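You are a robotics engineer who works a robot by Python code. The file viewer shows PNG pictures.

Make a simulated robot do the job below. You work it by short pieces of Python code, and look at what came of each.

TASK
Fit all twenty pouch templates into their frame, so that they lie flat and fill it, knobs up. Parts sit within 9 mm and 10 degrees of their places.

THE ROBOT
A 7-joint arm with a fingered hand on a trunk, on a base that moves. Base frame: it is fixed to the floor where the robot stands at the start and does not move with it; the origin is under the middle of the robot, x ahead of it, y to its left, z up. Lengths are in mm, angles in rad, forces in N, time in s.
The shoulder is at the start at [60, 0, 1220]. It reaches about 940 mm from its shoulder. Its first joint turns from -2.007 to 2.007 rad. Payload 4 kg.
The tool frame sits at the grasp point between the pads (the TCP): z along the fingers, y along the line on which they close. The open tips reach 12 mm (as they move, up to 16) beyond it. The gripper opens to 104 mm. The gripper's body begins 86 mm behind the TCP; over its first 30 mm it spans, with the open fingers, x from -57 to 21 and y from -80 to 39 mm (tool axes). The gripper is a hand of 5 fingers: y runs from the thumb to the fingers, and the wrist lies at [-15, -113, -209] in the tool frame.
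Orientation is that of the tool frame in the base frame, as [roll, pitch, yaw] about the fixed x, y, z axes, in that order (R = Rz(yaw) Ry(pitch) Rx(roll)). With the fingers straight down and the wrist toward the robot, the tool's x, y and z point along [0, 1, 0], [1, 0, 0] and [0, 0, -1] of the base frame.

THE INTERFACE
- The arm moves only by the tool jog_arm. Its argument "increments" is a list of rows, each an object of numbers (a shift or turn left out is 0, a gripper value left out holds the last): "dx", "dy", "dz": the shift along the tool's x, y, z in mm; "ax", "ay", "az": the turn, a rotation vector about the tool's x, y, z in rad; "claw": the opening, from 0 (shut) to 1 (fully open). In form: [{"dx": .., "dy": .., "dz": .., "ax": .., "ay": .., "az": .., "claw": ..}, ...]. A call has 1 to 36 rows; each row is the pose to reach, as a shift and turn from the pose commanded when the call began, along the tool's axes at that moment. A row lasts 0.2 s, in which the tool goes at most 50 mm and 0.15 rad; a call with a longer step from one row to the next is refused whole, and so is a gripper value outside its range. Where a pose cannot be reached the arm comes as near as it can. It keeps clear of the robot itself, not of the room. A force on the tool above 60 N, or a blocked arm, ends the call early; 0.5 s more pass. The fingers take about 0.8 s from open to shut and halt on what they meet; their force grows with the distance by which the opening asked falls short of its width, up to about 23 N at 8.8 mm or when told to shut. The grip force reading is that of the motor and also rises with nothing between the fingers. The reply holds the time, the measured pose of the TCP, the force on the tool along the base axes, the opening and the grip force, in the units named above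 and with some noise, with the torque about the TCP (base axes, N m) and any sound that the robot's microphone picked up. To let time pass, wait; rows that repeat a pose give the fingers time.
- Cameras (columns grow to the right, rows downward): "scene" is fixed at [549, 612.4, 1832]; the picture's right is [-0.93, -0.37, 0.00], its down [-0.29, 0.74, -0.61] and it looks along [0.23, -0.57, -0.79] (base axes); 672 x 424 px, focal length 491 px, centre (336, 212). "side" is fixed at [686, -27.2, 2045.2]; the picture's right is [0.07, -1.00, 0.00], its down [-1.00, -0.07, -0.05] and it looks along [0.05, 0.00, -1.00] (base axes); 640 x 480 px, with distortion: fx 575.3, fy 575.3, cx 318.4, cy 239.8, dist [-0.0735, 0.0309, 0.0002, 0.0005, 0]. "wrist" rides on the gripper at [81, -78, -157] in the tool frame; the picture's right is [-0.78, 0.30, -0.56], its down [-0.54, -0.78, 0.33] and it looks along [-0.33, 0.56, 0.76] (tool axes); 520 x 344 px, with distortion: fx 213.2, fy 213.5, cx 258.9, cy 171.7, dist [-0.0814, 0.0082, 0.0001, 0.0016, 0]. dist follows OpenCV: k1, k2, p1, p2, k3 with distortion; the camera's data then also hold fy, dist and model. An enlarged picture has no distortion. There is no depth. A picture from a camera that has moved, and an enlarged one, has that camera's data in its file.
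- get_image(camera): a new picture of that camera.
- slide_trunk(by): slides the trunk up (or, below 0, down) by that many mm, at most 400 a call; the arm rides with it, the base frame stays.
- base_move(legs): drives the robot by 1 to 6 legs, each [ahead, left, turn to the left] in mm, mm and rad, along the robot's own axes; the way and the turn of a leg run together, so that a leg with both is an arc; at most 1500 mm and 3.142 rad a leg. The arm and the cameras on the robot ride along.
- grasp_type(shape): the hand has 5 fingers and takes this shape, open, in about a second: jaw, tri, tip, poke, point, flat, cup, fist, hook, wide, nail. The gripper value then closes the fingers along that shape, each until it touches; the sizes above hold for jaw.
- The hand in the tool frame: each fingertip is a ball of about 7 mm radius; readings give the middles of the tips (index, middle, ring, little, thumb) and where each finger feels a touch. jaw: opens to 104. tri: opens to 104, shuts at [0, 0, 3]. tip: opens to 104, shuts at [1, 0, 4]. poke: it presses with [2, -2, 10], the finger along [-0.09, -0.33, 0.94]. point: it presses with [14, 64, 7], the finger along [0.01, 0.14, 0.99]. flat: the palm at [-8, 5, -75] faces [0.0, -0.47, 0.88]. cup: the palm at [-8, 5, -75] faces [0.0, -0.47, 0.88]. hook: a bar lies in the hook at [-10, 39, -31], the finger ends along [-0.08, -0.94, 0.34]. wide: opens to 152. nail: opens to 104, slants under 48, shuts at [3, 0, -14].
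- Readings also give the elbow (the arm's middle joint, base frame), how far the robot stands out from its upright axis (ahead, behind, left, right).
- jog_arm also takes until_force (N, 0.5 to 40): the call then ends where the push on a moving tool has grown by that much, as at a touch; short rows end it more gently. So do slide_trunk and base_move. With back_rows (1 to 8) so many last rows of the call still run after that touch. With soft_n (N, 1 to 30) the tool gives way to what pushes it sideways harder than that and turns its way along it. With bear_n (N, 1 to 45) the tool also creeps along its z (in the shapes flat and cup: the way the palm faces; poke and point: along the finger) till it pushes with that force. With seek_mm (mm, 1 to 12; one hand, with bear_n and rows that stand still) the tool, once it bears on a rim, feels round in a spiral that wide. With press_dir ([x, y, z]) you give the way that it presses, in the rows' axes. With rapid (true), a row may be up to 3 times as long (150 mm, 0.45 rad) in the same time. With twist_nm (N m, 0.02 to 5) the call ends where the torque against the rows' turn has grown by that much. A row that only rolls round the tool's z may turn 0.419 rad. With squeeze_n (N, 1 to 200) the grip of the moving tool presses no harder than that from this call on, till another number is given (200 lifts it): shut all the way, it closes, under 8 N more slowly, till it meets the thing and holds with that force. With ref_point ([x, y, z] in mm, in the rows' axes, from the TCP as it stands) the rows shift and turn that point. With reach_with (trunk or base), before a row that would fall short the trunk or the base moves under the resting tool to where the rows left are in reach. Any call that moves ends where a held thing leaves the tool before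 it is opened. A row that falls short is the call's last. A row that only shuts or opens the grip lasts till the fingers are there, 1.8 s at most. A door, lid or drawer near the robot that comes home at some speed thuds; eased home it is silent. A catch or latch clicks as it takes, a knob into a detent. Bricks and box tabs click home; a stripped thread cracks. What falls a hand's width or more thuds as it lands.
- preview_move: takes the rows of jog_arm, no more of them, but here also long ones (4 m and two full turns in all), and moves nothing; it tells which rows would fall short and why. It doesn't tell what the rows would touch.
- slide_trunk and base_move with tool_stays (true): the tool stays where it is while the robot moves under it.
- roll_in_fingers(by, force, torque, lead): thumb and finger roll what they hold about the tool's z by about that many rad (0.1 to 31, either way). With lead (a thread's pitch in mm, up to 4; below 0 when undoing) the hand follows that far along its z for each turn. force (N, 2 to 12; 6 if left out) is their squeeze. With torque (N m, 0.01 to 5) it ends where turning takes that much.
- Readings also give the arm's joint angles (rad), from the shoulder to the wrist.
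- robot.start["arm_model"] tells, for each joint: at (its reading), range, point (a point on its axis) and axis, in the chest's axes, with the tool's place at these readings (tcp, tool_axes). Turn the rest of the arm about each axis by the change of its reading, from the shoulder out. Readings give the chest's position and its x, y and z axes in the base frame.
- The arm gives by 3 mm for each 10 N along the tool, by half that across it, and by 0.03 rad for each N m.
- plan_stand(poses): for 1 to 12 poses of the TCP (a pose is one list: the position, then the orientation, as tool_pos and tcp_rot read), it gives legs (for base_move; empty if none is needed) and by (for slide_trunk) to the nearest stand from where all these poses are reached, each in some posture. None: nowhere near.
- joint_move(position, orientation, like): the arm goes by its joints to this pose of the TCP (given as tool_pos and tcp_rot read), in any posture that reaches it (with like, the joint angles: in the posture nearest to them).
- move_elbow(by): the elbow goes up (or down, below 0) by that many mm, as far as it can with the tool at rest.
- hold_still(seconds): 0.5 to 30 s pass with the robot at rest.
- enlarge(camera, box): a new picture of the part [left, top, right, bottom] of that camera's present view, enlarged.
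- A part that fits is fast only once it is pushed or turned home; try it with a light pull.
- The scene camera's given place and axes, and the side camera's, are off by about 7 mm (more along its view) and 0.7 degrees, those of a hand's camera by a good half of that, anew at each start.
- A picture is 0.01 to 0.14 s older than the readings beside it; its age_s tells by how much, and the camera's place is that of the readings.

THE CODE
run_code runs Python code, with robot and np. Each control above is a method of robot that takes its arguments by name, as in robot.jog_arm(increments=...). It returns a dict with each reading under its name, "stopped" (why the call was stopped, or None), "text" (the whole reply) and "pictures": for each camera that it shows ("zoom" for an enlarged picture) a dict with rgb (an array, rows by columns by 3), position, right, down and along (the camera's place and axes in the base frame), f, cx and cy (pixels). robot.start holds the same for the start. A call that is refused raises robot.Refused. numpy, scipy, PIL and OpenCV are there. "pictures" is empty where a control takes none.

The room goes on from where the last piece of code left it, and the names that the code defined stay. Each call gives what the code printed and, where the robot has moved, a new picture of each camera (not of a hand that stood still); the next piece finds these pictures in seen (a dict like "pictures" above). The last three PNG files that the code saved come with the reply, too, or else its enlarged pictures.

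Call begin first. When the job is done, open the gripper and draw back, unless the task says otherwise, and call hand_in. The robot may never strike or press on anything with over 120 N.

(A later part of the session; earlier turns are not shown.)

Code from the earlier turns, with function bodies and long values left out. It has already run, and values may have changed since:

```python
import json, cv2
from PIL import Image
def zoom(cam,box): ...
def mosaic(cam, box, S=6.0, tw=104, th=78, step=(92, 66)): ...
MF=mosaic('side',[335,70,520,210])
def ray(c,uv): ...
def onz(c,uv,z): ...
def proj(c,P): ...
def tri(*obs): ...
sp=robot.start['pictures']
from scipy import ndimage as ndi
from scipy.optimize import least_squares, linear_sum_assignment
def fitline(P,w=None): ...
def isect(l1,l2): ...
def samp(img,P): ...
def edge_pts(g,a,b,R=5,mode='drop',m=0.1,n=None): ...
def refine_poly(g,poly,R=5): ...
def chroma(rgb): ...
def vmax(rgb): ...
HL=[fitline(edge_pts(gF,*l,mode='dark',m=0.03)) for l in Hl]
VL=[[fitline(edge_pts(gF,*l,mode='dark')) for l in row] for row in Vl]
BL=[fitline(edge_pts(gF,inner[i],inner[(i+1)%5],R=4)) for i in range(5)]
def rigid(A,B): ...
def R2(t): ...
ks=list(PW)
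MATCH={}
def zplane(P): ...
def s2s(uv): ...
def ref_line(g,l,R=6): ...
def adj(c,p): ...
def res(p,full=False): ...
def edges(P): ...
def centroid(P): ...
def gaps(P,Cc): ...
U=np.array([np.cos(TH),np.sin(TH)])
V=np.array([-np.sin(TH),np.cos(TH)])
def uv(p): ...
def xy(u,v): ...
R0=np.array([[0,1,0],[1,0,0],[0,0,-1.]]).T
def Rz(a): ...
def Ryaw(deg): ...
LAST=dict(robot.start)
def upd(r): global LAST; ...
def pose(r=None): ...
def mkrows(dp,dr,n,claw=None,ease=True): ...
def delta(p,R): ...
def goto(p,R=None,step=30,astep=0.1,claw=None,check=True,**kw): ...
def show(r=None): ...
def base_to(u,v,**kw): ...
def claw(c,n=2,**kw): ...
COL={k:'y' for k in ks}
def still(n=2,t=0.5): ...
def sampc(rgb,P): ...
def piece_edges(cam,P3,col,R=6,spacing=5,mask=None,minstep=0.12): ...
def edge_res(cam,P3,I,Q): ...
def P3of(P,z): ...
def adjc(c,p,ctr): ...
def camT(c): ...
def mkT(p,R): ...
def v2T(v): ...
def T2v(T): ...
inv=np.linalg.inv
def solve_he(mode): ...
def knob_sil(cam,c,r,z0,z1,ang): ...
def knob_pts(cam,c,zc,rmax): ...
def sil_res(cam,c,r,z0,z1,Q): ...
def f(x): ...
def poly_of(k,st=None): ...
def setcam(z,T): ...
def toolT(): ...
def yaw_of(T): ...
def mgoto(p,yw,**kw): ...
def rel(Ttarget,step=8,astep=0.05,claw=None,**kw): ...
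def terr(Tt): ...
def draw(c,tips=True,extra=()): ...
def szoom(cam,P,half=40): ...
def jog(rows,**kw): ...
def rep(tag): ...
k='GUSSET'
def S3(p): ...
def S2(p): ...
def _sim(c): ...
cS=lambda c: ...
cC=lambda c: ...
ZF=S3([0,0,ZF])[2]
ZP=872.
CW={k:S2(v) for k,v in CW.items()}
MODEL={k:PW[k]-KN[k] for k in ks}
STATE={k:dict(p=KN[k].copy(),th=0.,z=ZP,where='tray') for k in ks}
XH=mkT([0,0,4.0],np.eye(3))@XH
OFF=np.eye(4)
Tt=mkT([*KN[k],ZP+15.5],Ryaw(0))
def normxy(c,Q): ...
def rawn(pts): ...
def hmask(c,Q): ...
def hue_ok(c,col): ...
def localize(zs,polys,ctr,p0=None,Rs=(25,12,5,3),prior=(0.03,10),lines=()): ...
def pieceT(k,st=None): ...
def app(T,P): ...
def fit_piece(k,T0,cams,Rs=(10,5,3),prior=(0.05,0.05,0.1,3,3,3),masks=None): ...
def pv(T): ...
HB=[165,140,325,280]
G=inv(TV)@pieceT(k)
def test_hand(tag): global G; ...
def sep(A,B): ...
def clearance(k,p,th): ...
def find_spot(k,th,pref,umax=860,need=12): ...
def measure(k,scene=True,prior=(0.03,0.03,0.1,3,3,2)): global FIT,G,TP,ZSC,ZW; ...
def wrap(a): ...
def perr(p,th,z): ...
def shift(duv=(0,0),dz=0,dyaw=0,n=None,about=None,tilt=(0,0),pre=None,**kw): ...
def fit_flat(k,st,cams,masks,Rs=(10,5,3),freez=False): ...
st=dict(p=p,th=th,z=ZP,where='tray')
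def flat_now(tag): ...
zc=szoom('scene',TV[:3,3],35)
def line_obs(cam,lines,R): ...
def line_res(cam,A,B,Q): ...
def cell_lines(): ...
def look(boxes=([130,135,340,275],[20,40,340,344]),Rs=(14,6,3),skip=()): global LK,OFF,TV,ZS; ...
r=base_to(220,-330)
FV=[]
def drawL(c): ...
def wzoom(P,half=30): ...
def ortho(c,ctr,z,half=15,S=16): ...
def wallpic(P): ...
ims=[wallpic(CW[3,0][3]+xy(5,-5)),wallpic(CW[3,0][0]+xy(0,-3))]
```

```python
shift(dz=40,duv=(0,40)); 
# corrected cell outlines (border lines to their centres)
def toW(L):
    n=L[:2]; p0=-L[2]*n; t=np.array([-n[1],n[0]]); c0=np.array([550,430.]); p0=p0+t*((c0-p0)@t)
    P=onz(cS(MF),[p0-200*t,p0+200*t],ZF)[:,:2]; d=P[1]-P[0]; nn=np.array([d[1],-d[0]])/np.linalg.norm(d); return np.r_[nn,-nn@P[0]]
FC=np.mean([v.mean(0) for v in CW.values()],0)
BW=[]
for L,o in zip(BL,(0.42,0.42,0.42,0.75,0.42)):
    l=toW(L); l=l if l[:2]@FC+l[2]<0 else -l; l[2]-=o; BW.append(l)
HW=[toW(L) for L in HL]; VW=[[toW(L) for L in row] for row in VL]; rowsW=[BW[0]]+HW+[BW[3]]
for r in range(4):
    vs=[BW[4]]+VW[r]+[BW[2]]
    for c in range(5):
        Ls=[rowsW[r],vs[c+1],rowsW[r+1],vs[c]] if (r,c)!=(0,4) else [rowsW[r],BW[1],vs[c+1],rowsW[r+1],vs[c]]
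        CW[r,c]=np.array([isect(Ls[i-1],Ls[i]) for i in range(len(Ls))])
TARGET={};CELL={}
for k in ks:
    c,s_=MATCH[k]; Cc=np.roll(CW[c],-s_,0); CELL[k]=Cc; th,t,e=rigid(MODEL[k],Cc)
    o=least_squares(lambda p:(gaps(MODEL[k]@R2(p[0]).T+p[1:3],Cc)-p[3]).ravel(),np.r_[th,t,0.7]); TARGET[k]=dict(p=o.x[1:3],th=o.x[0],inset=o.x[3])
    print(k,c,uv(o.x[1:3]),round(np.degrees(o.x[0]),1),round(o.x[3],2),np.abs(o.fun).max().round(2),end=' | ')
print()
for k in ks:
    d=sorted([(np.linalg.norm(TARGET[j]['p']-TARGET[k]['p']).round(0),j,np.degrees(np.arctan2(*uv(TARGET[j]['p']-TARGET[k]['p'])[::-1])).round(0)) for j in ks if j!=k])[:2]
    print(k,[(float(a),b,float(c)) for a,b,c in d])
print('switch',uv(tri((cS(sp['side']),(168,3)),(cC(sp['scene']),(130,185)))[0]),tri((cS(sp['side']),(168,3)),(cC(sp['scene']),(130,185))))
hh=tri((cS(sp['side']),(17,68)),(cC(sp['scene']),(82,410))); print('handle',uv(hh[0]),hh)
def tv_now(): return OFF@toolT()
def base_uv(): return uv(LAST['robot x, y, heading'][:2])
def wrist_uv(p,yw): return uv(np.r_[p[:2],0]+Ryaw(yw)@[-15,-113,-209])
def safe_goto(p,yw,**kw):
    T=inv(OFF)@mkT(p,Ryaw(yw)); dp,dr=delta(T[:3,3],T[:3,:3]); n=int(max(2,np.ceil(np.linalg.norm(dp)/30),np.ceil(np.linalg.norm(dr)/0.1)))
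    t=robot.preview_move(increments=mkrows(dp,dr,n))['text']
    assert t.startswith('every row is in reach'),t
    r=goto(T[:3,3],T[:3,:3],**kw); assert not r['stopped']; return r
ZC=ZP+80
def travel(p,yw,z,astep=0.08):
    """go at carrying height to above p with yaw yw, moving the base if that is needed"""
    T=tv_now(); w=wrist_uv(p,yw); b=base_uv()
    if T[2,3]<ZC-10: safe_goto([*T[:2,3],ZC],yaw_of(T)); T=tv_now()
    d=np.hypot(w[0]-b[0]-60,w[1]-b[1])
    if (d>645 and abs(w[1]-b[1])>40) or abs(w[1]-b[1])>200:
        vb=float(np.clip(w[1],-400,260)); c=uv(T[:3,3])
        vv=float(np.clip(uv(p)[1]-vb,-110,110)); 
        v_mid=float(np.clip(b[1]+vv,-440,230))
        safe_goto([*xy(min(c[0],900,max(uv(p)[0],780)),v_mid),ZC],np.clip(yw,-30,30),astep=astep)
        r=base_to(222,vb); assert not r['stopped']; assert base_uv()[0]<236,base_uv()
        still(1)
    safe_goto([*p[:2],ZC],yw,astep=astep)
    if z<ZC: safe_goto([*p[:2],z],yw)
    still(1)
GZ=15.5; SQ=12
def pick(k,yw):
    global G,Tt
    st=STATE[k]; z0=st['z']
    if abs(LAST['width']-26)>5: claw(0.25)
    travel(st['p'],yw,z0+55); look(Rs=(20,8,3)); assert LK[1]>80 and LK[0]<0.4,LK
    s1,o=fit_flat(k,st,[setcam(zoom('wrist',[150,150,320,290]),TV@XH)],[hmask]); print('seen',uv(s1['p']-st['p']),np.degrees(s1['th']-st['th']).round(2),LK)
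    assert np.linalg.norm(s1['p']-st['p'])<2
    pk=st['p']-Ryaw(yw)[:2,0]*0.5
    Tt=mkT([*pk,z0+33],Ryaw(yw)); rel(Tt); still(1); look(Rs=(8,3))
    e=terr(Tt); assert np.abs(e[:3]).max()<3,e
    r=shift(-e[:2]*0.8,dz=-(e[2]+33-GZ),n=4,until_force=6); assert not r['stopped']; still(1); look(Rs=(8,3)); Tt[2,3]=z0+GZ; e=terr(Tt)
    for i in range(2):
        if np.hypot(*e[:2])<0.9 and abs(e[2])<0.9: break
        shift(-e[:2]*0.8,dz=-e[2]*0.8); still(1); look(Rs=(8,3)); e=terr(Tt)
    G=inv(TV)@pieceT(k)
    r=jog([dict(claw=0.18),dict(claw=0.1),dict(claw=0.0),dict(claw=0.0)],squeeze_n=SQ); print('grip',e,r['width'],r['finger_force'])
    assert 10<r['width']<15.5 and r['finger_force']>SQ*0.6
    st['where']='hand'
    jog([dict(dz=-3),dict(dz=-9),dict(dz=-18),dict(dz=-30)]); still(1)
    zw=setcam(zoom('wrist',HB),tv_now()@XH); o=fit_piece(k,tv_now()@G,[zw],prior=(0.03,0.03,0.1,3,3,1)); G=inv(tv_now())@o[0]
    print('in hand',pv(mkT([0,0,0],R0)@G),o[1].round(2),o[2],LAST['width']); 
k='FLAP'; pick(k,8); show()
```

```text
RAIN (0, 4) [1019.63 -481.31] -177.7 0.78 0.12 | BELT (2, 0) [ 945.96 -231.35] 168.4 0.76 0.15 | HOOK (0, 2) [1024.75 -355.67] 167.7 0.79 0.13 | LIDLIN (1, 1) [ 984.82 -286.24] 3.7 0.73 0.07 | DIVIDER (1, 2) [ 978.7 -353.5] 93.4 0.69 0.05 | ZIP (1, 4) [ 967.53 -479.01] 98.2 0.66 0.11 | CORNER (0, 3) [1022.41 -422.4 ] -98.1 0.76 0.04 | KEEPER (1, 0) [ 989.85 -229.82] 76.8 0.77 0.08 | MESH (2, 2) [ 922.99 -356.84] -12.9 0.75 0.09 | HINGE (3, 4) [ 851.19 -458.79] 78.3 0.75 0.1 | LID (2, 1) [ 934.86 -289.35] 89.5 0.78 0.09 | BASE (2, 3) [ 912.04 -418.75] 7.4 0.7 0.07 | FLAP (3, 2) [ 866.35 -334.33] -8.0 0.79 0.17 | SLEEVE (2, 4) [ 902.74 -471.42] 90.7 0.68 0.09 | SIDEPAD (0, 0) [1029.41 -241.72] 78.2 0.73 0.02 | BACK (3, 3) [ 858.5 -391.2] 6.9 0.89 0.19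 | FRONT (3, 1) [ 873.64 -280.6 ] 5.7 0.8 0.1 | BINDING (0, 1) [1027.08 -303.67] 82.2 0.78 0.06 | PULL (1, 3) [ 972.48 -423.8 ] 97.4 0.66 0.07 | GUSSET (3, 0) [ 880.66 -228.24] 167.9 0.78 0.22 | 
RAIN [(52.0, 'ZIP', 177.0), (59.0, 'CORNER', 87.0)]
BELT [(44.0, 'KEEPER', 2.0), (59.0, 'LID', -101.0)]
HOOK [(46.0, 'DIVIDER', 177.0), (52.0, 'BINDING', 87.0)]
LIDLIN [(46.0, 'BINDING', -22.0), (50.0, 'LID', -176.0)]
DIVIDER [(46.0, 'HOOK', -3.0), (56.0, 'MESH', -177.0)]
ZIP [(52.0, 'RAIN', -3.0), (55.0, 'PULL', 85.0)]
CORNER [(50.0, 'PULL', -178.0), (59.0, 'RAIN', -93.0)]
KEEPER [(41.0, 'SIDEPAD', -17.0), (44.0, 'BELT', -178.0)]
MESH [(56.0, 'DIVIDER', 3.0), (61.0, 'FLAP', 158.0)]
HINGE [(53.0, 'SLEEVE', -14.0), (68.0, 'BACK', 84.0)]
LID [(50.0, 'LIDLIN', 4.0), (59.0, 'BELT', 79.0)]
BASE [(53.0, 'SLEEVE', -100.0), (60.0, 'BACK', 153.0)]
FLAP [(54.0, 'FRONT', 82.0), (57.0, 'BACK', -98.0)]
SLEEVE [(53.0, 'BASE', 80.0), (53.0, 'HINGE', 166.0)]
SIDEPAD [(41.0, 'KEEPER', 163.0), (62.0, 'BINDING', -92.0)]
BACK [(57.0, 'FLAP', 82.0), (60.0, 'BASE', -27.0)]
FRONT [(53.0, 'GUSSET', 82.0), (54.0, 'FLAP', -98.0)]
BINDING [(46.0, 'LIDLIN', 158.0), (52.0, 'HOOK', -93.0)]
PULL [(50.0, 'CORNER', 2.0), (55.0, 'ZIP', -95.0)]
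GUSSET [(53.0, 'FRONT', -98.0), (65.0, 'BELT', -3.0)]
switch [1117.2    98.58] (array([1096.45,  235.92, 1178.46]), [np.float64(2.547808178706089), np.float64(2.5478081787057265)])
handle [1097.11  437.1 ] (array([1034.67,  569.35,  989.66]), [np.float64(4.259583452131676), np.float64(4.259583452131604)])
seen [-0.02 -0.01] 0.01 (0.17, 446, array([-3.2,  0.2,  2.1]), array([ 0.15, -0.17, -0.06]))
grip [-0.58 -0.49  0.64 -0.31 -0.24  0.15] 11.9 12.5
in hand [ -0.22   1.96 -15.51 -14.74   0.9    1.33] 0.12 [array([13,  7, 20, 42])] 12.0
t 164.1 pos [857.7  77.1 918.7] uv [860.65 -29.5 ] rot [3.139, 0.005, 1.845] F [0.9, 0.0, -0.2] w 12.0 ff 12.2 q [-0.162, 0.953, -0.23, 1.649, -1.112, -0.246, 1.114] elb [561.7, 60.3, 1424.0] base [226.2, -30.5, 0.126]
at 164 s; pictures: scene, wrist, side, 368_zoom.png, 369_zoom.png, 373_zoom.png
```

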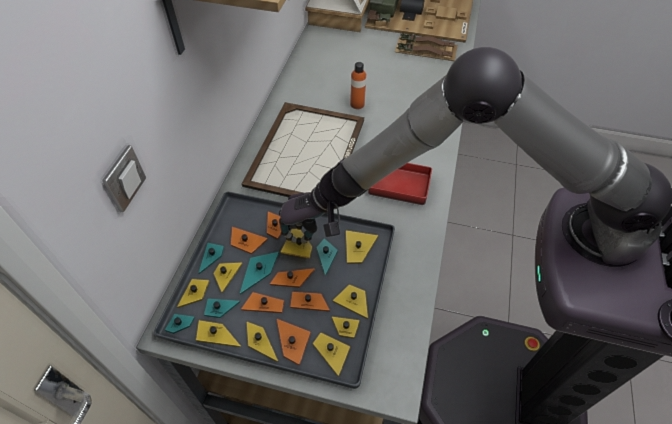

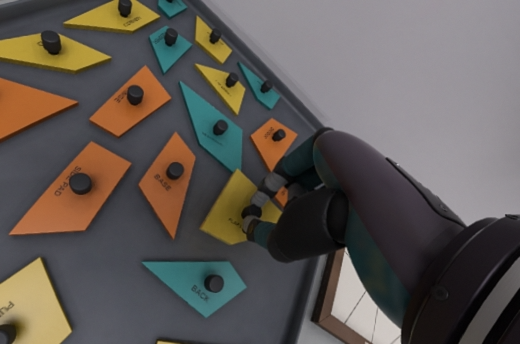

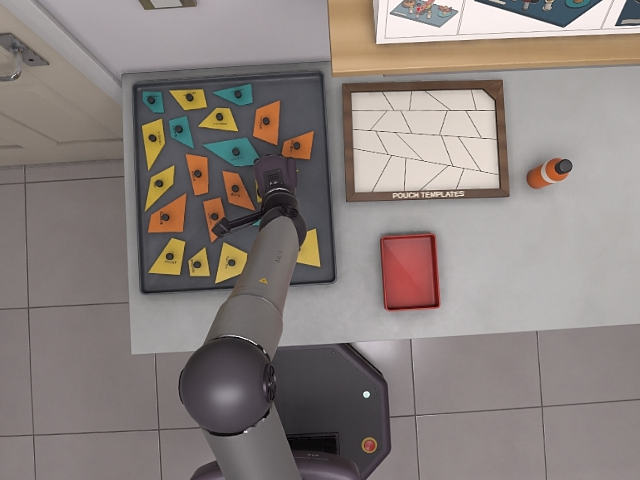

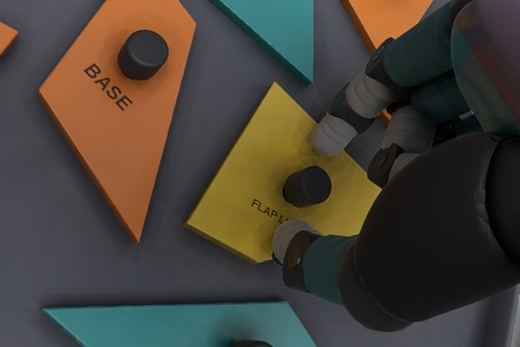

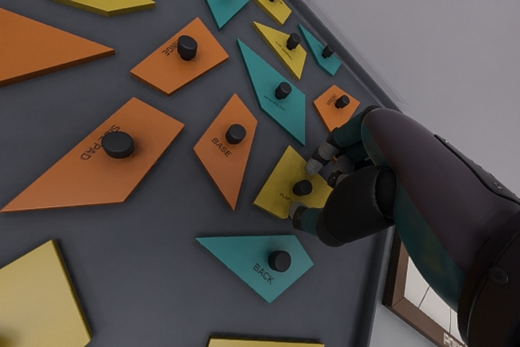

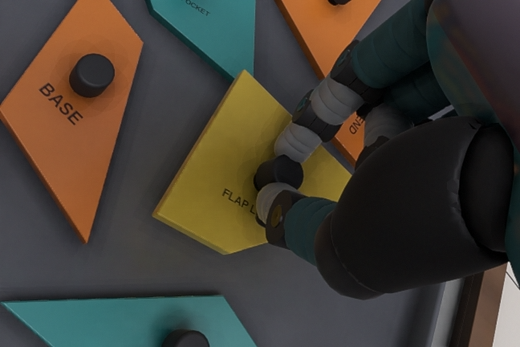

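```python
THK=4.3
def perrw(k,z,tg=None):
    tg=tg or TARGET[k]; n=TP[:3,2]; v=pv(TP)
    return np.r_[uv(TP[:2,3]-tg['p']),TP[2,3]-z,np.degrees(wrap(np.radians(v[3])-tg['th'])),np.degrees(-n[1]),np.degrees(n[0])]
def dev(k,T=None):
    """largest sideways error of any edge toward its neighbours, mm"""
    P=app(TP if T is None else T,P3of(MODEL[k],0))[:,:2]; P0=MODEL[k]@R2(TARGET[k]['th']).T+TARGET[k]['p']; return -gaps(P,P0).min()
def over(k,tg=None,z=None):
    tg=tg or TARGET[k]; z=z or ZF+THK+32
    T=mkT([*tg['p'],z],Rz(tg['th']))@inv(G); yw=yaw_of(T); yw=(yw+180)%360-180
    travel(T[:3,3],yw,T[2,3]); look(Rs=(20,8,3)); assert LK[1]>60 and LK[0]<0.4,LK
    return yw
def correct(e,dz,g=0.8,tilt=True,yaw=True,**kw):
    t=-e[4:6]*0.8 if (tilt and np.hypot(*e[4:6])>0.7) else np.zeros(2)
    dy=-e[3]*g if (yaw and abs(e[3])>0.2) else 0.
    return shift(-e[:2]*g,dz=dz,dyaw=dy,tilt=t,about=TP[:3,3],**kw)
print(over(k),LK); measure(k); e=perrw(k,ZF+THK); print(e,FIT[1:3])
for i,h in enumerate((16,10,8.7,10,8.7)):
    correct(e,h-e[2],g=1 if i==0 else 0.8); still(1); measure(k); e=perrw(k,ZF+THK)
    o=fit_piece(k,TP,[ZW],Rs=(3,),prior=(0.03,0.03,0.1,3,3,2)); print(e,'dev',dev(k).round(2),FIT[1].round(2),FIT[2],'wrist only',pv(o[0])-pv(TP),LK[:2])
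P=app(TP,P3of(MODEL[k],0))
Image.fromarray(draw(ZW,tips=False,extra=[P])).save('a.png'); Image.fromarray(draw(ZSC,tips=False,extra=[P])).save('b.png')
```

```text
-0.3095514488576896 (0.07, 224, array([ 2.2, -0.8, -0.5]), array([ 0.12, -0.16,  0.04]))
[ 4.61  0.59 30.22 -3.12  1.17  0.52] (np.float64(0.12748023085715587), [array([12,  8, 16, 41]), array([29, 19, 11, 21])])
[-0.59 -0.48 15.53  0.48  0.05  0.5 ] dev 0.92 0.19 [array([12,  8, 20, 35]), array([26, 22, 12, 37])] wrist only [ 0.12  0.01 -0.15  0.24  0.53 -0.18] (0.08, 175)
[-0.49  0.22  9.47 -0.04 -0.01  0.52] dev 0.5 0.12 [array([12,  8, 20, 40]), array([26, 22, 12, 37])] wrist only [ 0.15 -0.04 -0.27  0.26  0.56 -0.17] (0.08, 172)
[-0.49  0.18  9.53 -0.06 -0.01  0.53] dev 0.49 0.13 [array([12,  8, 20, 40]), array([26, 21, 12, 37])] wrist only [ 0.18 -0.05 -0.33  0.26  0.55 -0.21] (0.08, 172)
[-0.06 -0.24  9.8  -0.05  0.01  0.53] dev 0.25 0.14 [array([12,  8, 20, 41]), array([26, 21, 12, 37])] wrist only [ 0.1   0.01 -0.21  0.24  0.71 -0.06] (0.09, 171)
[ 0.3  -0.23  8.35 -0.07 -0.01  0.59] dev 0.38 0.14 [array([12,  8, 20, 41]), array([26, 21, 12, 37])] wrist only [-0.11  0.09  0.34  0.11  0.2   0.14] (0.08, 171)
at 177 s; pictures: scene, wrist, side, a.png, b.png
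```

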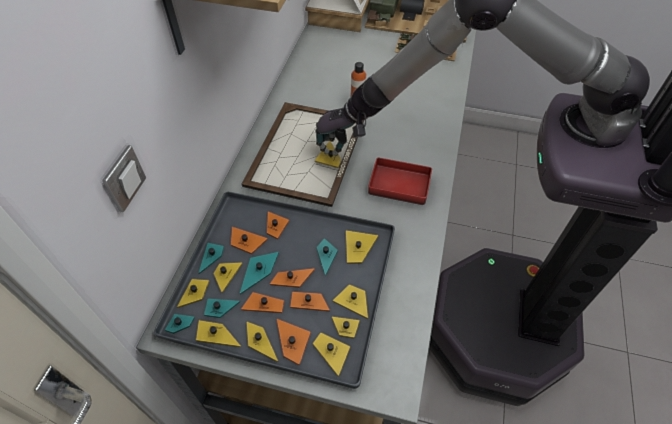

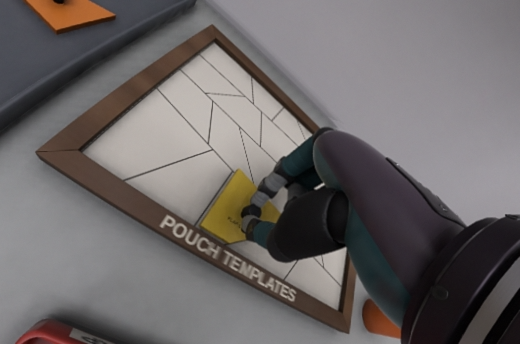

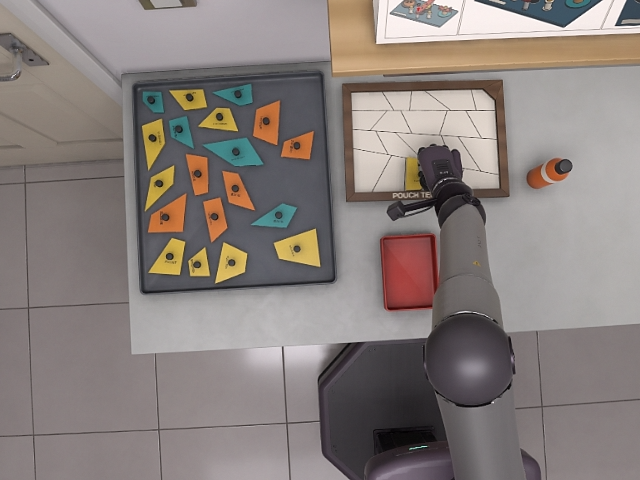

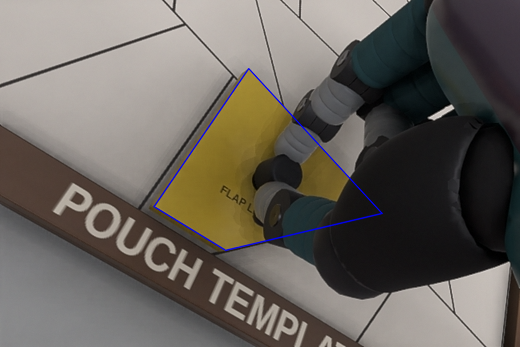

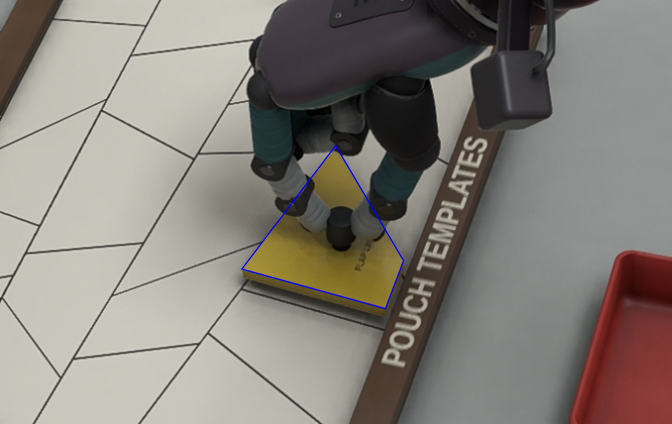

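```python
print('G',pv(mkT([0,0,0],R0)@G))
correct(e,2.5-e[2],g=0.6,n=3); still(1); measure(k); e=perrw(k,ZF+THK); print(e,dev(k).round(2),FIT[1:3],LAST['force'])
correct(e,-0.8-e[2],g=0.6,tilt=False,n=3); still(1,1); measure(k); e=perrw(k,ZF+THK); print(e,dev(k).round(2),FIT[1:3],LAST['force'],'G',pv(mkT([0,0,0],R0)@G))
P=app(TP,P3of(MODEL[k],0))
Image.fromarray(draw(ZW,tips=False,extra=[P])).save('a.png'); Image.fromarray(draw(ZSC,tips=False,extra=[P])).save('b.png')
```

```text
G [  0.09   2.17 -16.39 -17.63   1.01   0.9 ]
[ 0.15  0.1   3.23 -0.15 -0.11  0.73] 0.21 (np.float64(0.09604159876093377), [array([12,  8, 21, 41]), array([26, 21, 12, 37])]) [-1.5, 0.4, 0.2]
[ 1.14  0.06  1.43 -0.25 -0.26  0.21] 1.24 (np.float64(0.08822308214367325), [array([12,  7, 21, 41]), array([26, 20, 12, 37])]) [-1.2, 0.5, 7.3] G [  0.03   2.04 -15.35 -17.86   0.75   0.58]
at 181 s; pictures: scene, wrist, side, a.png, b.png
```

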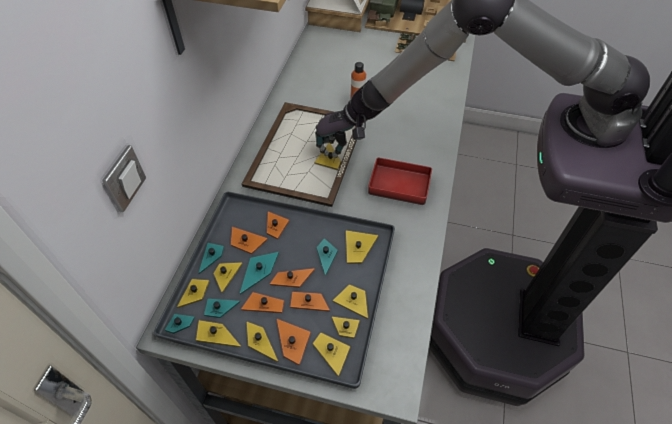

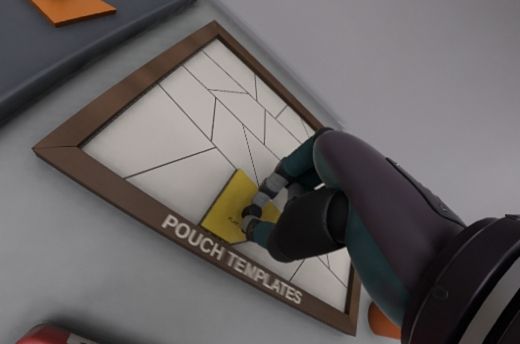

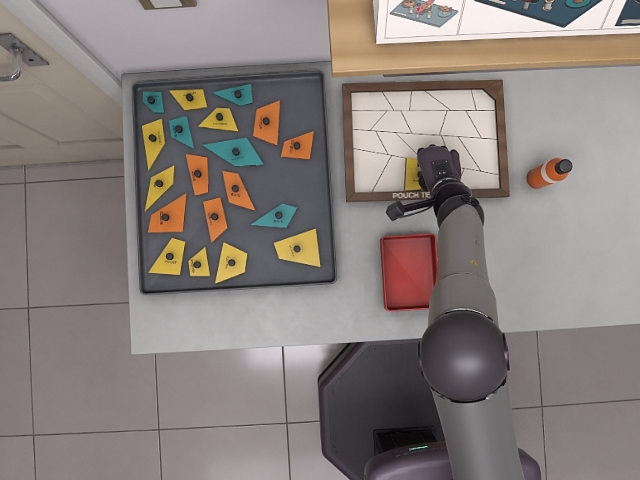

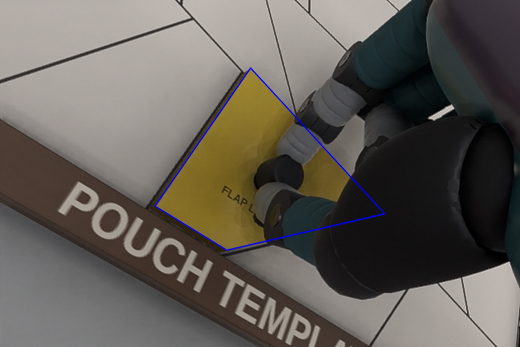

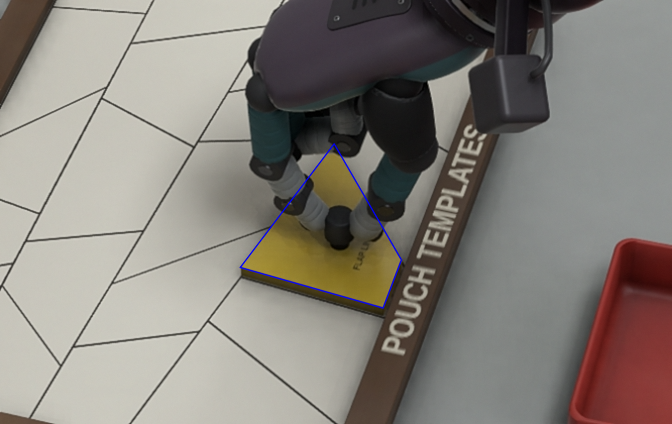

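```python
THK=5.7
correct(e,4.2,g=0.7,tilt=False,n=2); still(1); measure(k); e=perrw(k,ZF+THK); print(e,dev(k).round(2),LAST['force'])
for i in range(3):
    if dev(k)<0.4: break
    correct(e,(1.2 if e[2]<2 else -1.0),g=0.7,tilt=False,n=1); still(1); measure(k); e=perrw(k,ZF+THK); print(e,dev(k).round(2),LAST['force'])
correct(e,-0.5-e[2],g=0.5,tilt=False,n=3); still(1,1); measure(k); e=perrw(k,ZF+THK); print(e,dev(k).round(2),FIT[1:3],LAST['force'],'G',pv(mkT([0,0,0],R0)@G))
```

```text
[ 0.4  -0.89  1.88 -2.02 -0.7   0.18] 2.3 [0.8, 0.1, -0.7]
[-0.05  0.17  2.86 -0.47 -0.5  -0.35] 0.43 [-0.1, -0.5, 0.4]
[ 0.28 -0.31  2.06  0.21 -0.61 -0.15] 0.54 [0.5, -0.1, -0.1]
[-0.28  0.34  0.55  0.28 -0.68  0.05] 0.48 [-0.5, -0.1, -0.3]
[ 0.47 -0.26 -0.05  2.12 -0.05  0.26] 2.5 (np.float64(0.09449736141768561), [array([12,  7, 20, 41]), array([24, 21, 12, 37])]) [-0.1, -0.2, 0.2] G [  0.72   1.21 -16.22 -17.44   0.9    0.91]
at 187 s; pictures: scene, wrist, side, 463_zoom.png, 464_zoom.png, 465_zoom.png
```

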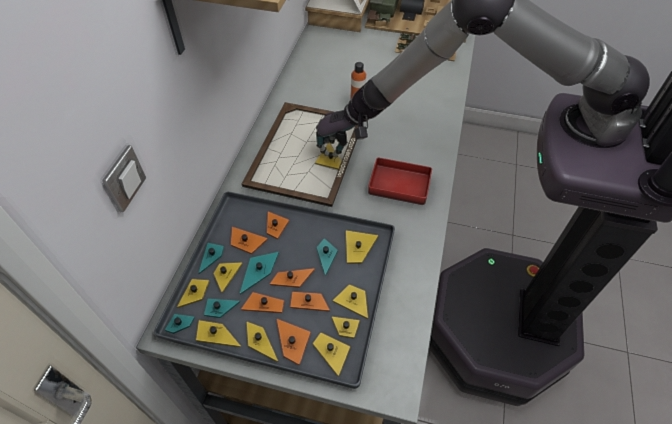

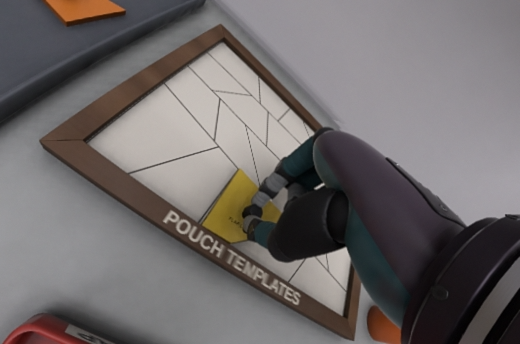

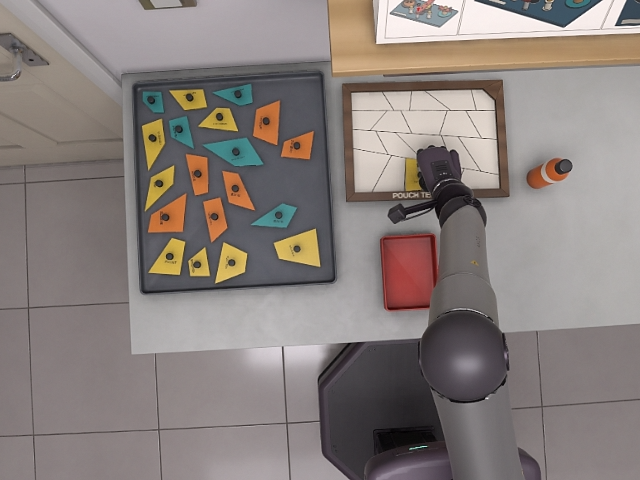

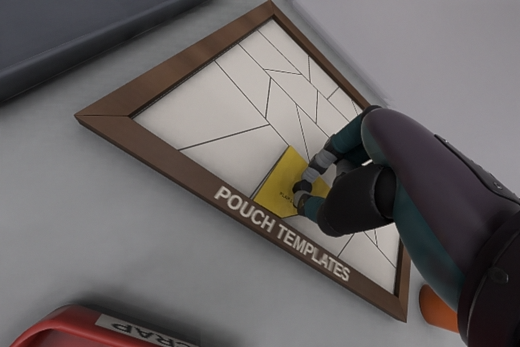

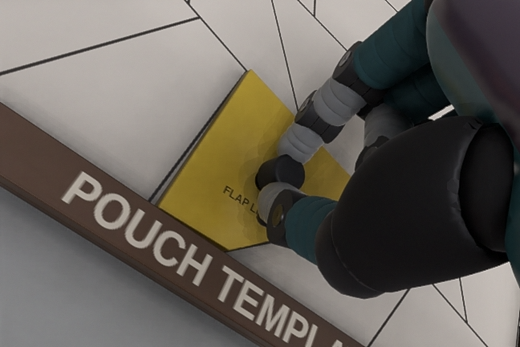

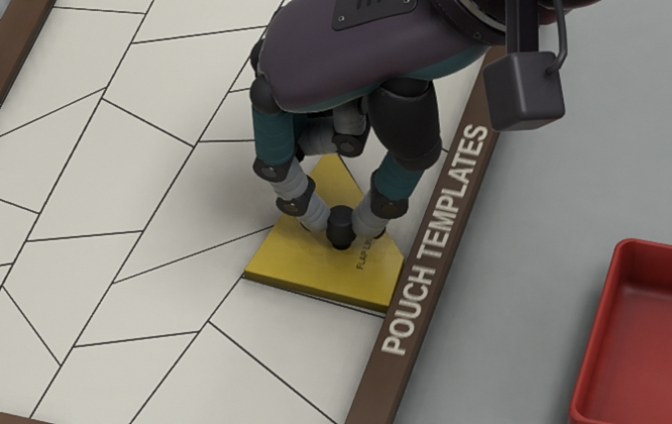

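```python
def log(tag):
    global e
    measure(k); e=perrw(k,ZF+THK); print(tag.ljust(8),'e',e,'G',pv(mkT([0,0,0],R0)@G),'toolyaw',round(yaw_of(TV),2),LAST['force'],np.array(LAST['fingertips'])[[0,4]].ravel(),LAST['finger_force'])
still(1,2); log('wait')
shift(dz=3,n=2); still(1); log('up3')
still(1,2); log('wait')
shift(dz=3,n=2); still(1); log('up3')
shift(dz=3,n=2); still(1); log('up3')
shift(duv=(0,2),n=2); still(1); log('v+2')
shift(duv=(0,-2),n=2); still(1); log('v-2')
shift(dyaw=-2,n=2); still(1); log('yaw-2')
shift(dyaw=2,n=2); still(1); log('yaw+2')
still(1,5); log('wait')
```

```text
wait     e [ 0.47 -0.28 -0.07  2.13 -0.02  0.23] G [  0.73   1.21 -16.24 -17.43   0.92   0.88] toolyaw 4.5 [-0.4, -0.1, -1.0] [  1.3  10.3   4.2   0.  -11.4   1.5] 12.3
up3      e [-0.13 -0.85  3.12  1.67 -1.08  0.27] G [  0.62   0.92 -16.38 -17.89  -0.14   0.8 ] toolyaw 4.5 [-0.1, 0.8, -0.6] [  0.8  12.1   4.3  -0.3 -11.1   2.4] 12.0
wait     e [-0.14 -0.52  3.1   0.96 -0.79  0.53] G [  0.6    1.21 -16.39 -18.6    0.1    1.09] toolyaw 4.51 [-0.4, 0.2, -0.2] [  0.8  12.1   4.3   0.6 -11.1   1. ] 11.6
up3      e [ 0.17 -0.42  5.51  0.97 -0.81  0.56] G [  0.55   1.19 -16.32 -18.58   0.11   1.11] toolyaw 4.49 [0.3, 0.4, -0.2] [  0.8  12.1   4.3   0.6 -11.1   1. ] 12.1
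up3      e [-0.25 -0.52  8.86  1.   -0.73  0.49] G [  0.58   1.12 -16.42 -18.56   0.19   1.07] toolyaw 4.5 [0.2, 0.5, -0.4] [  0.8  12.1   4.3   0.6 -11.1   1. ] 11.7
v+2      e [ 0.27  1.84  8.31  3.18 -0.29  0.41] G [  0.42   1.44 -16.51 -16.4    0.67   1.02] toolyaw 4.52 [0.7, -0.2, -1.0] [  2.4  11.2   3.4   0.6 -11.4   2.1] 12.0
v-2      e [-0.06  0.22  8.62  3.49 -0.14  0.45] G [  0.41   1.58 -16.47 -16.06   0.82   1.05] toolyaw 4.49 [0.2, 0.7, -0.7] [  2.4  11.2   3.4   0.6 -11.4   2.1] 12.1
yaw-2    e [-0.43  0.09  8.47  0.22 -0.17  0.47] G [  0.42   1.85 -16.38 -17.03   0.9    0.98] toolyaw 2.19 [0.2, 0.1, 0.0] [  2.4  11.2   3.4   0.6 -11.4   2.1] 12.1
yaw+2    e [-0.92  0.26  7.99  2.27  0.14  0.73] G [  0.45   1.78 -16.54 -17.03   0.92   0.92] toolyaw 4.24 [-0.2, 0.1, -0.5] [  2.4  11.2   3.4   0.6 -11.4   2.1] 12.1
wait     e [-0.91  0.69  8.15  0.04  0.46  0.31] G [  0.41   2.22 -16.42 -19.24   1.28   0.6 ] toolyaw 4.21 [0.7, -0.4, 0.2] [  2.4  11.2   3.4   1.4 -11.8   3.7] 12.0
at 205 s; pictures: scene, wrist, side, 521_zoom.png, 522_zoom.png, 523_zoom.png
```

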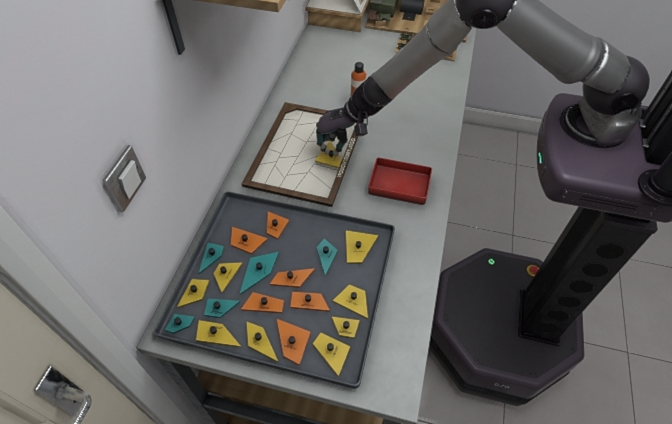

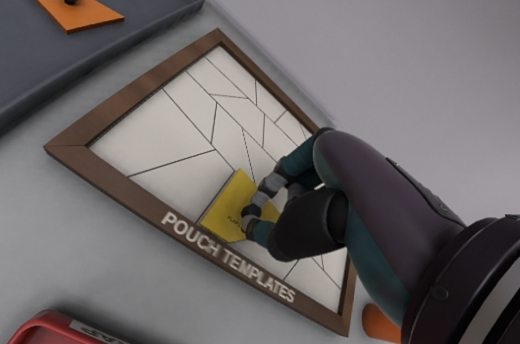

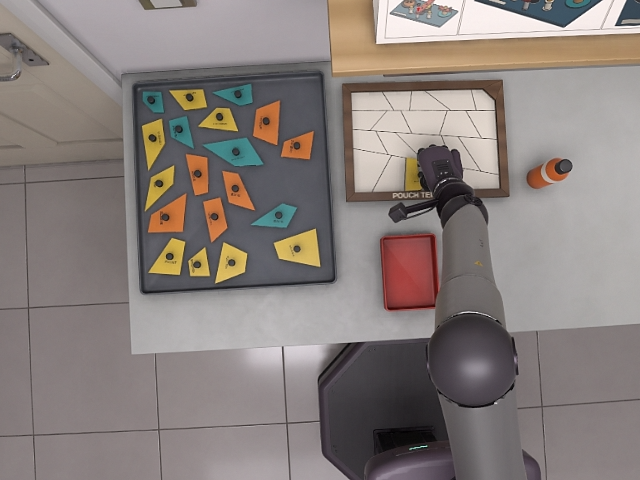

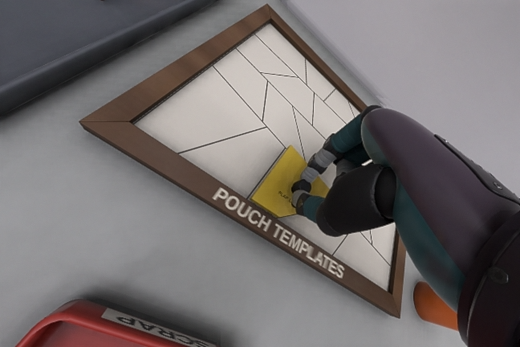

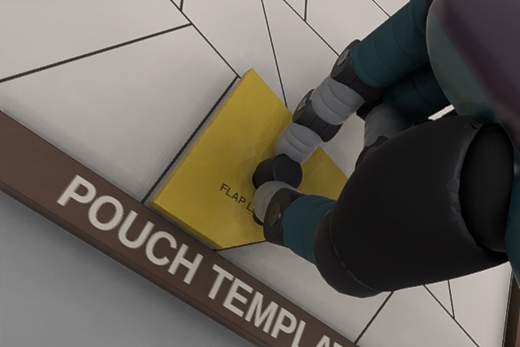

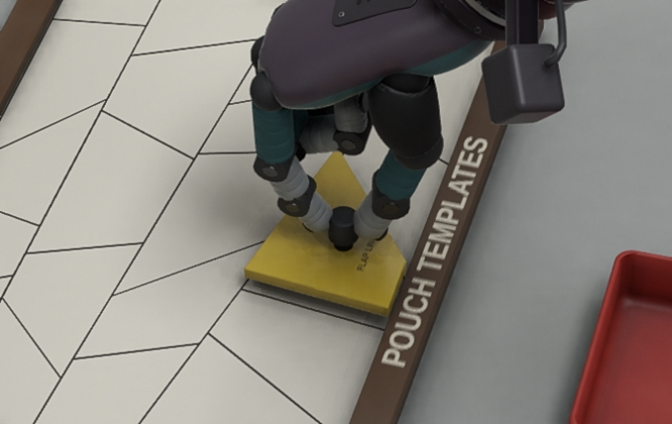

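```python
def gq():
    global G
    zw=setcam(zoom('wrist',HB),tv_now()@XH); o=fit_piece(k,tv_now()@G,[zw],prior=(0.03,0.03,0.1,3,3,0.3),Rs=(8,3)); G=inv(tv_now())@o[0]; return pv(mkT([0,0,0],R0)@G)
def watch(tag,n=10):
    out=[]
    for i in range(n):
        if i%2: still(1,1)
        else: shift(duv=(0,2 if i%4==0 else -2),n=2); still(1)
        out.append(gq())
    out=np.array(out); print(tag,'yaw',out[:,3],'\n   y',out[:,1],'tilt',out[-1,4:],'z',out[-1,2],LAST['finger_force'],LAST['width'])
for s_ in (8,5,3):
    jog([dict(claw=0.0)]*2,squeeze_n=s_); watch(s_,12)
```

```text
8 yaw [-18.66 -18.69 -18.64 -18.61 -18.84 -18.83 -18.49 -18.49 -18.81 -18.81 -18.53 -18.51] 
   y [1.85 1.84 1.87 1.82 2.2  2.2  1.6  1.62 2.19 2.2  1.65 1.67] tilt [1.13 1.51] z -16.830957263458004 8.0 11.1
5 yaw [-20.34 -20.32 -17.64 -17.78 -17.79 -17.79 -17.73 -17.73 -17.86 -17.84 -17.72 -17.74] 
   y [2.16 2.13 1.03 1.1  1.1  1.1  1.15 1.15 1.25 1.26 1.04 1.24] tilt [0.64 2.85] z -17.0552681318203 5.1 11.5
3 yaw [-18.01 -18.04 -17.96 -17.92 -17.96 -17.98 -17.9  -17.92 -17.93 -17.94 -17.92 -17.93] 
   y [1.68 1.7  1.53 1.52 1.49 1.48 1.42 1.43 1.37 1.38 1.48 1.45] tilt [1.29 0.96] z -16.435570254857907 3.0 12.4
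at 249 s; pictures: scene, wrist, side, 612_zoom.png, 615_zoom.png, 617_zoom.png
```

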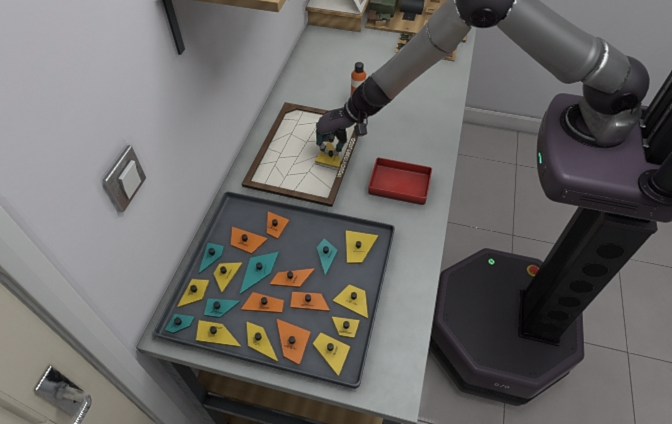

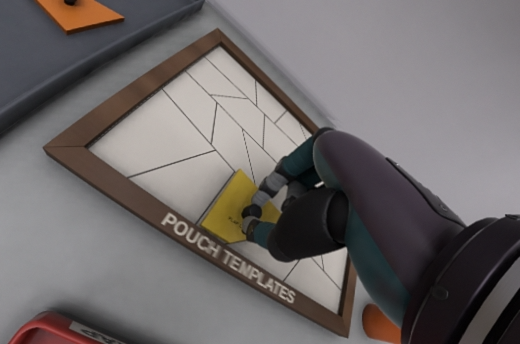

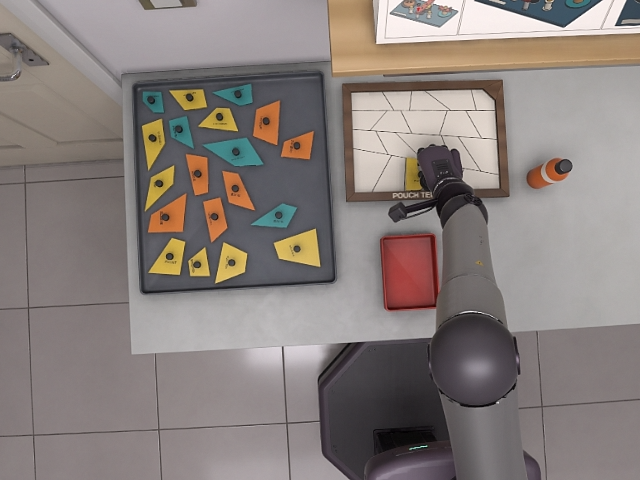

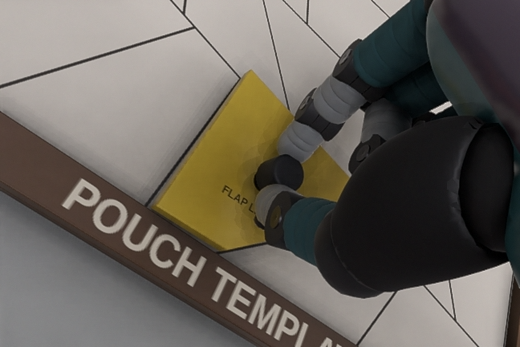

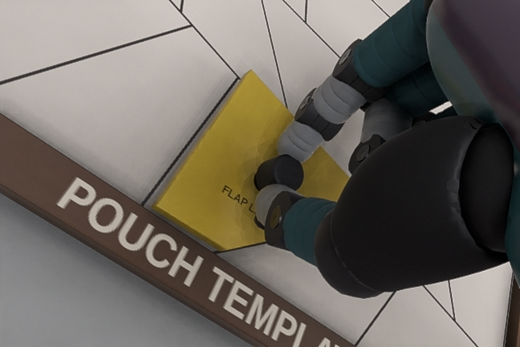

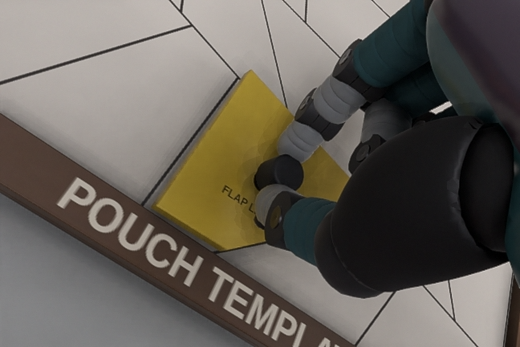

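```python
SQ=3.5; VERB=True; SCENE=True
def step(k,tag=''):
    global e
    still(1); measure(k,scene=SCENE); e=perrw(k,ZF+THK); d=dev(k)
    if VERB: print(' ',tag.ljust(6),e,'dev %.2f'%d,'fit %.2f'%FIT[1],[int(x.sum()) for x in FIT[2]],'loc',LK[:2],'Fz',LAST['force'][2])
    assert LAST['width']>9 and FIT[2][0].sum()>20 and LK[1]>40
    return d
def align(k,hs,tol,nmax,tilt=True):
    d=dev(k)
    for i in range(nmax):
        if d<tol and (not tilt or np.hypot(*e[4:6])<1.0): return True
        h=hs[0] if e[2]<np.mean(hs) else hs[1]; dz=h-e[2]; dz=np.sign(dz)*max(abs(dz),1.0)
        correct(e,dz,g=0.75 if d<1 else 0.9,tilt=tilt); d=step(k,'align')
    return d<tol
def seat(k,tol=0.42):
    global e
    step(k,'start')
    if e[2]>20: correct(e,16-e[2],g=1); step(k,'down')
    if e[2]>12: correct(e,10.2-e[2],g=0.9); step(k,'down')
    assert align(k,(10.3,9.0),0.5,10),'no align'
    r=correct(e,2.6-e[2],g=0.5,tilt=False,yaw=False,n=4,until_force=3); d=step(k,'in')
    assert e[2]<4.2 and np.hypot(*e[4:6])<2.2,'not in'
    for tr in range(6):
        align(k,(2.7,1.5),tol if tr<3 else tol+0.1,4,tilt=False)
        correct(e,-0.45-e[2],g=0.5,tilt=False,yaw=False,n=3); d=step(k,'touch')
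        if e[2]>0.45 and LAST['force'][2]<1.5: shift(dz=-1.0,n=1); d=step(k,'touch2')
        if d<tol+0.04*tr and e[2]<0.6 and np.hypot(*e[4:6])<0.8: return True
        correct(e,2.4,g=0.7,tilt=False,n=2); step(k,'lift')
    return False
def release(k,where='frame',z=None):
    v=pv(TP); STATE[k]=dict(p=v[:2],th=np.radians(v[3]),z=z or ZF+THK,where=where)
    jog([dict(claw=c) for c in (0.13,0.16,0.2,0.2)]); still(1)
    jog([dict(dz=-3),dict(dz=-9),dict(dz=-18),dict(dz=-30)])
ok=seat(k); print(ok)
```

```text
start  [0.02 0.14 7.55 1.22 0.   0.47] dev 1.14 fit 0.14 [79, 92] loc (0.09, 170) Fz 0.1
  align  [-0.63 -0.6  10.75  0.22 -0.    0.53] dev 0.94 fit 0.16 [79, 91] loc (0.09, 174) Fz -0.2
  align  [0.54 0.06 8.91 0.27 0.04 0.51] dev 0.77 fit 0.16 [80, 91] loc (0.09, 170) Fz 0.4
  align  [-0.07  0.36 10.15 -0.26  0.17  0.1 ] dev 0.50 fit 0.12 [79, 92] loc (0.09, 171) Fz 0.3
  in     [ 0.62 -0.02  2.65 -0.34  0.01  0.2 ] dev 0.81 fit 0.11 [80, 92] loc (0.09, 168) Fz 0.0
  align  [-0.11 -0.62  1.88 -0.38  0.1   0.3 ] dev 0.86 fit 0.08 [79, 92] loc (0.09, 168) Fz -0.1
  align  [-0.08 -0.15  3.04  0.17  0.03  0.29] dev 0.21 fit 0.11 [79, 92] loc (0.08, 167) Fz 0.3
  touch  [-0.36 -0.29  0.06  0.06 -0.21  0.29] dev 0.48 fit 0.08 [79, 92] loc (0.08, 164) Fz -1.3
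  lift   [-0.28  0.75  1.98  0.18  0.05  0.31] dev 0.83 fit 0.09 [79, 92] loc (0.07, 166) Fz 0.1
  align  [ 0.38 -0.67  3.26  0.19  0.01  0.25] dev 0.70 fit 0.10 [79, 92] loc (0.07, 166) Fz -1.0
  align  [-0.77  0.58  1.44  0.16  0.03  0.36] dev 0.87 fit 0.09 [79, 92] loc (0.08, 164) Fz -0.3
  align  [0.6  0.39 2.65 0.19 0.07 0.3 ] dev 0.68 fit 0.10 [79, 92] loc (0.08, 165) Fz -1.0
  align  [-0.04 -0.28  0.93  0.13  0.01  0.42] dev 0.24 fit 0.08 [79, 92] loc (0.08, 167) Fz -1.1
  touch  [ 0.44 -0.22  0.2   0.11 -0.08  0.38] dev 0.58 fit 0.08 [79, 92] loc (0.08, 168) Fz -0.1
  lift   [-0.07 -0.42  2.66  0.18  0.06  0.33] dev 0.38 fit 0.09 [79, 92] loc (0.08, 166) Fz 0.1
  touch  [-0.77  0.18  0.08  0.11 -0.25  0.32] dev 0.83 fit 0.09 [79, 88] loc (0.07, 161) Fz 1.4
  lift   [0.58 0.14 0.95 0.35 0.06 0.28] dev 0.86 fit 0.08 [79, 91] loc (0.08, 166) Fz -0.8
  align  [-0.   -0.08  3.03  0.4   0.07  0.18] dev 0.39 fit 0.10 [79, 92] loc (0.08, 165) Fz -0.2
  touch  [-0.17  0.35  0.06  0.29 -0.17  0.23] dev 0.51 fit 0.09 [79, 91] loc (0.09, 167) Fz -0.3
True
at 271 s; pictures: scene, wrist, side, 729_zoom.png, 730_zoom.png, 731_zoom.png
```

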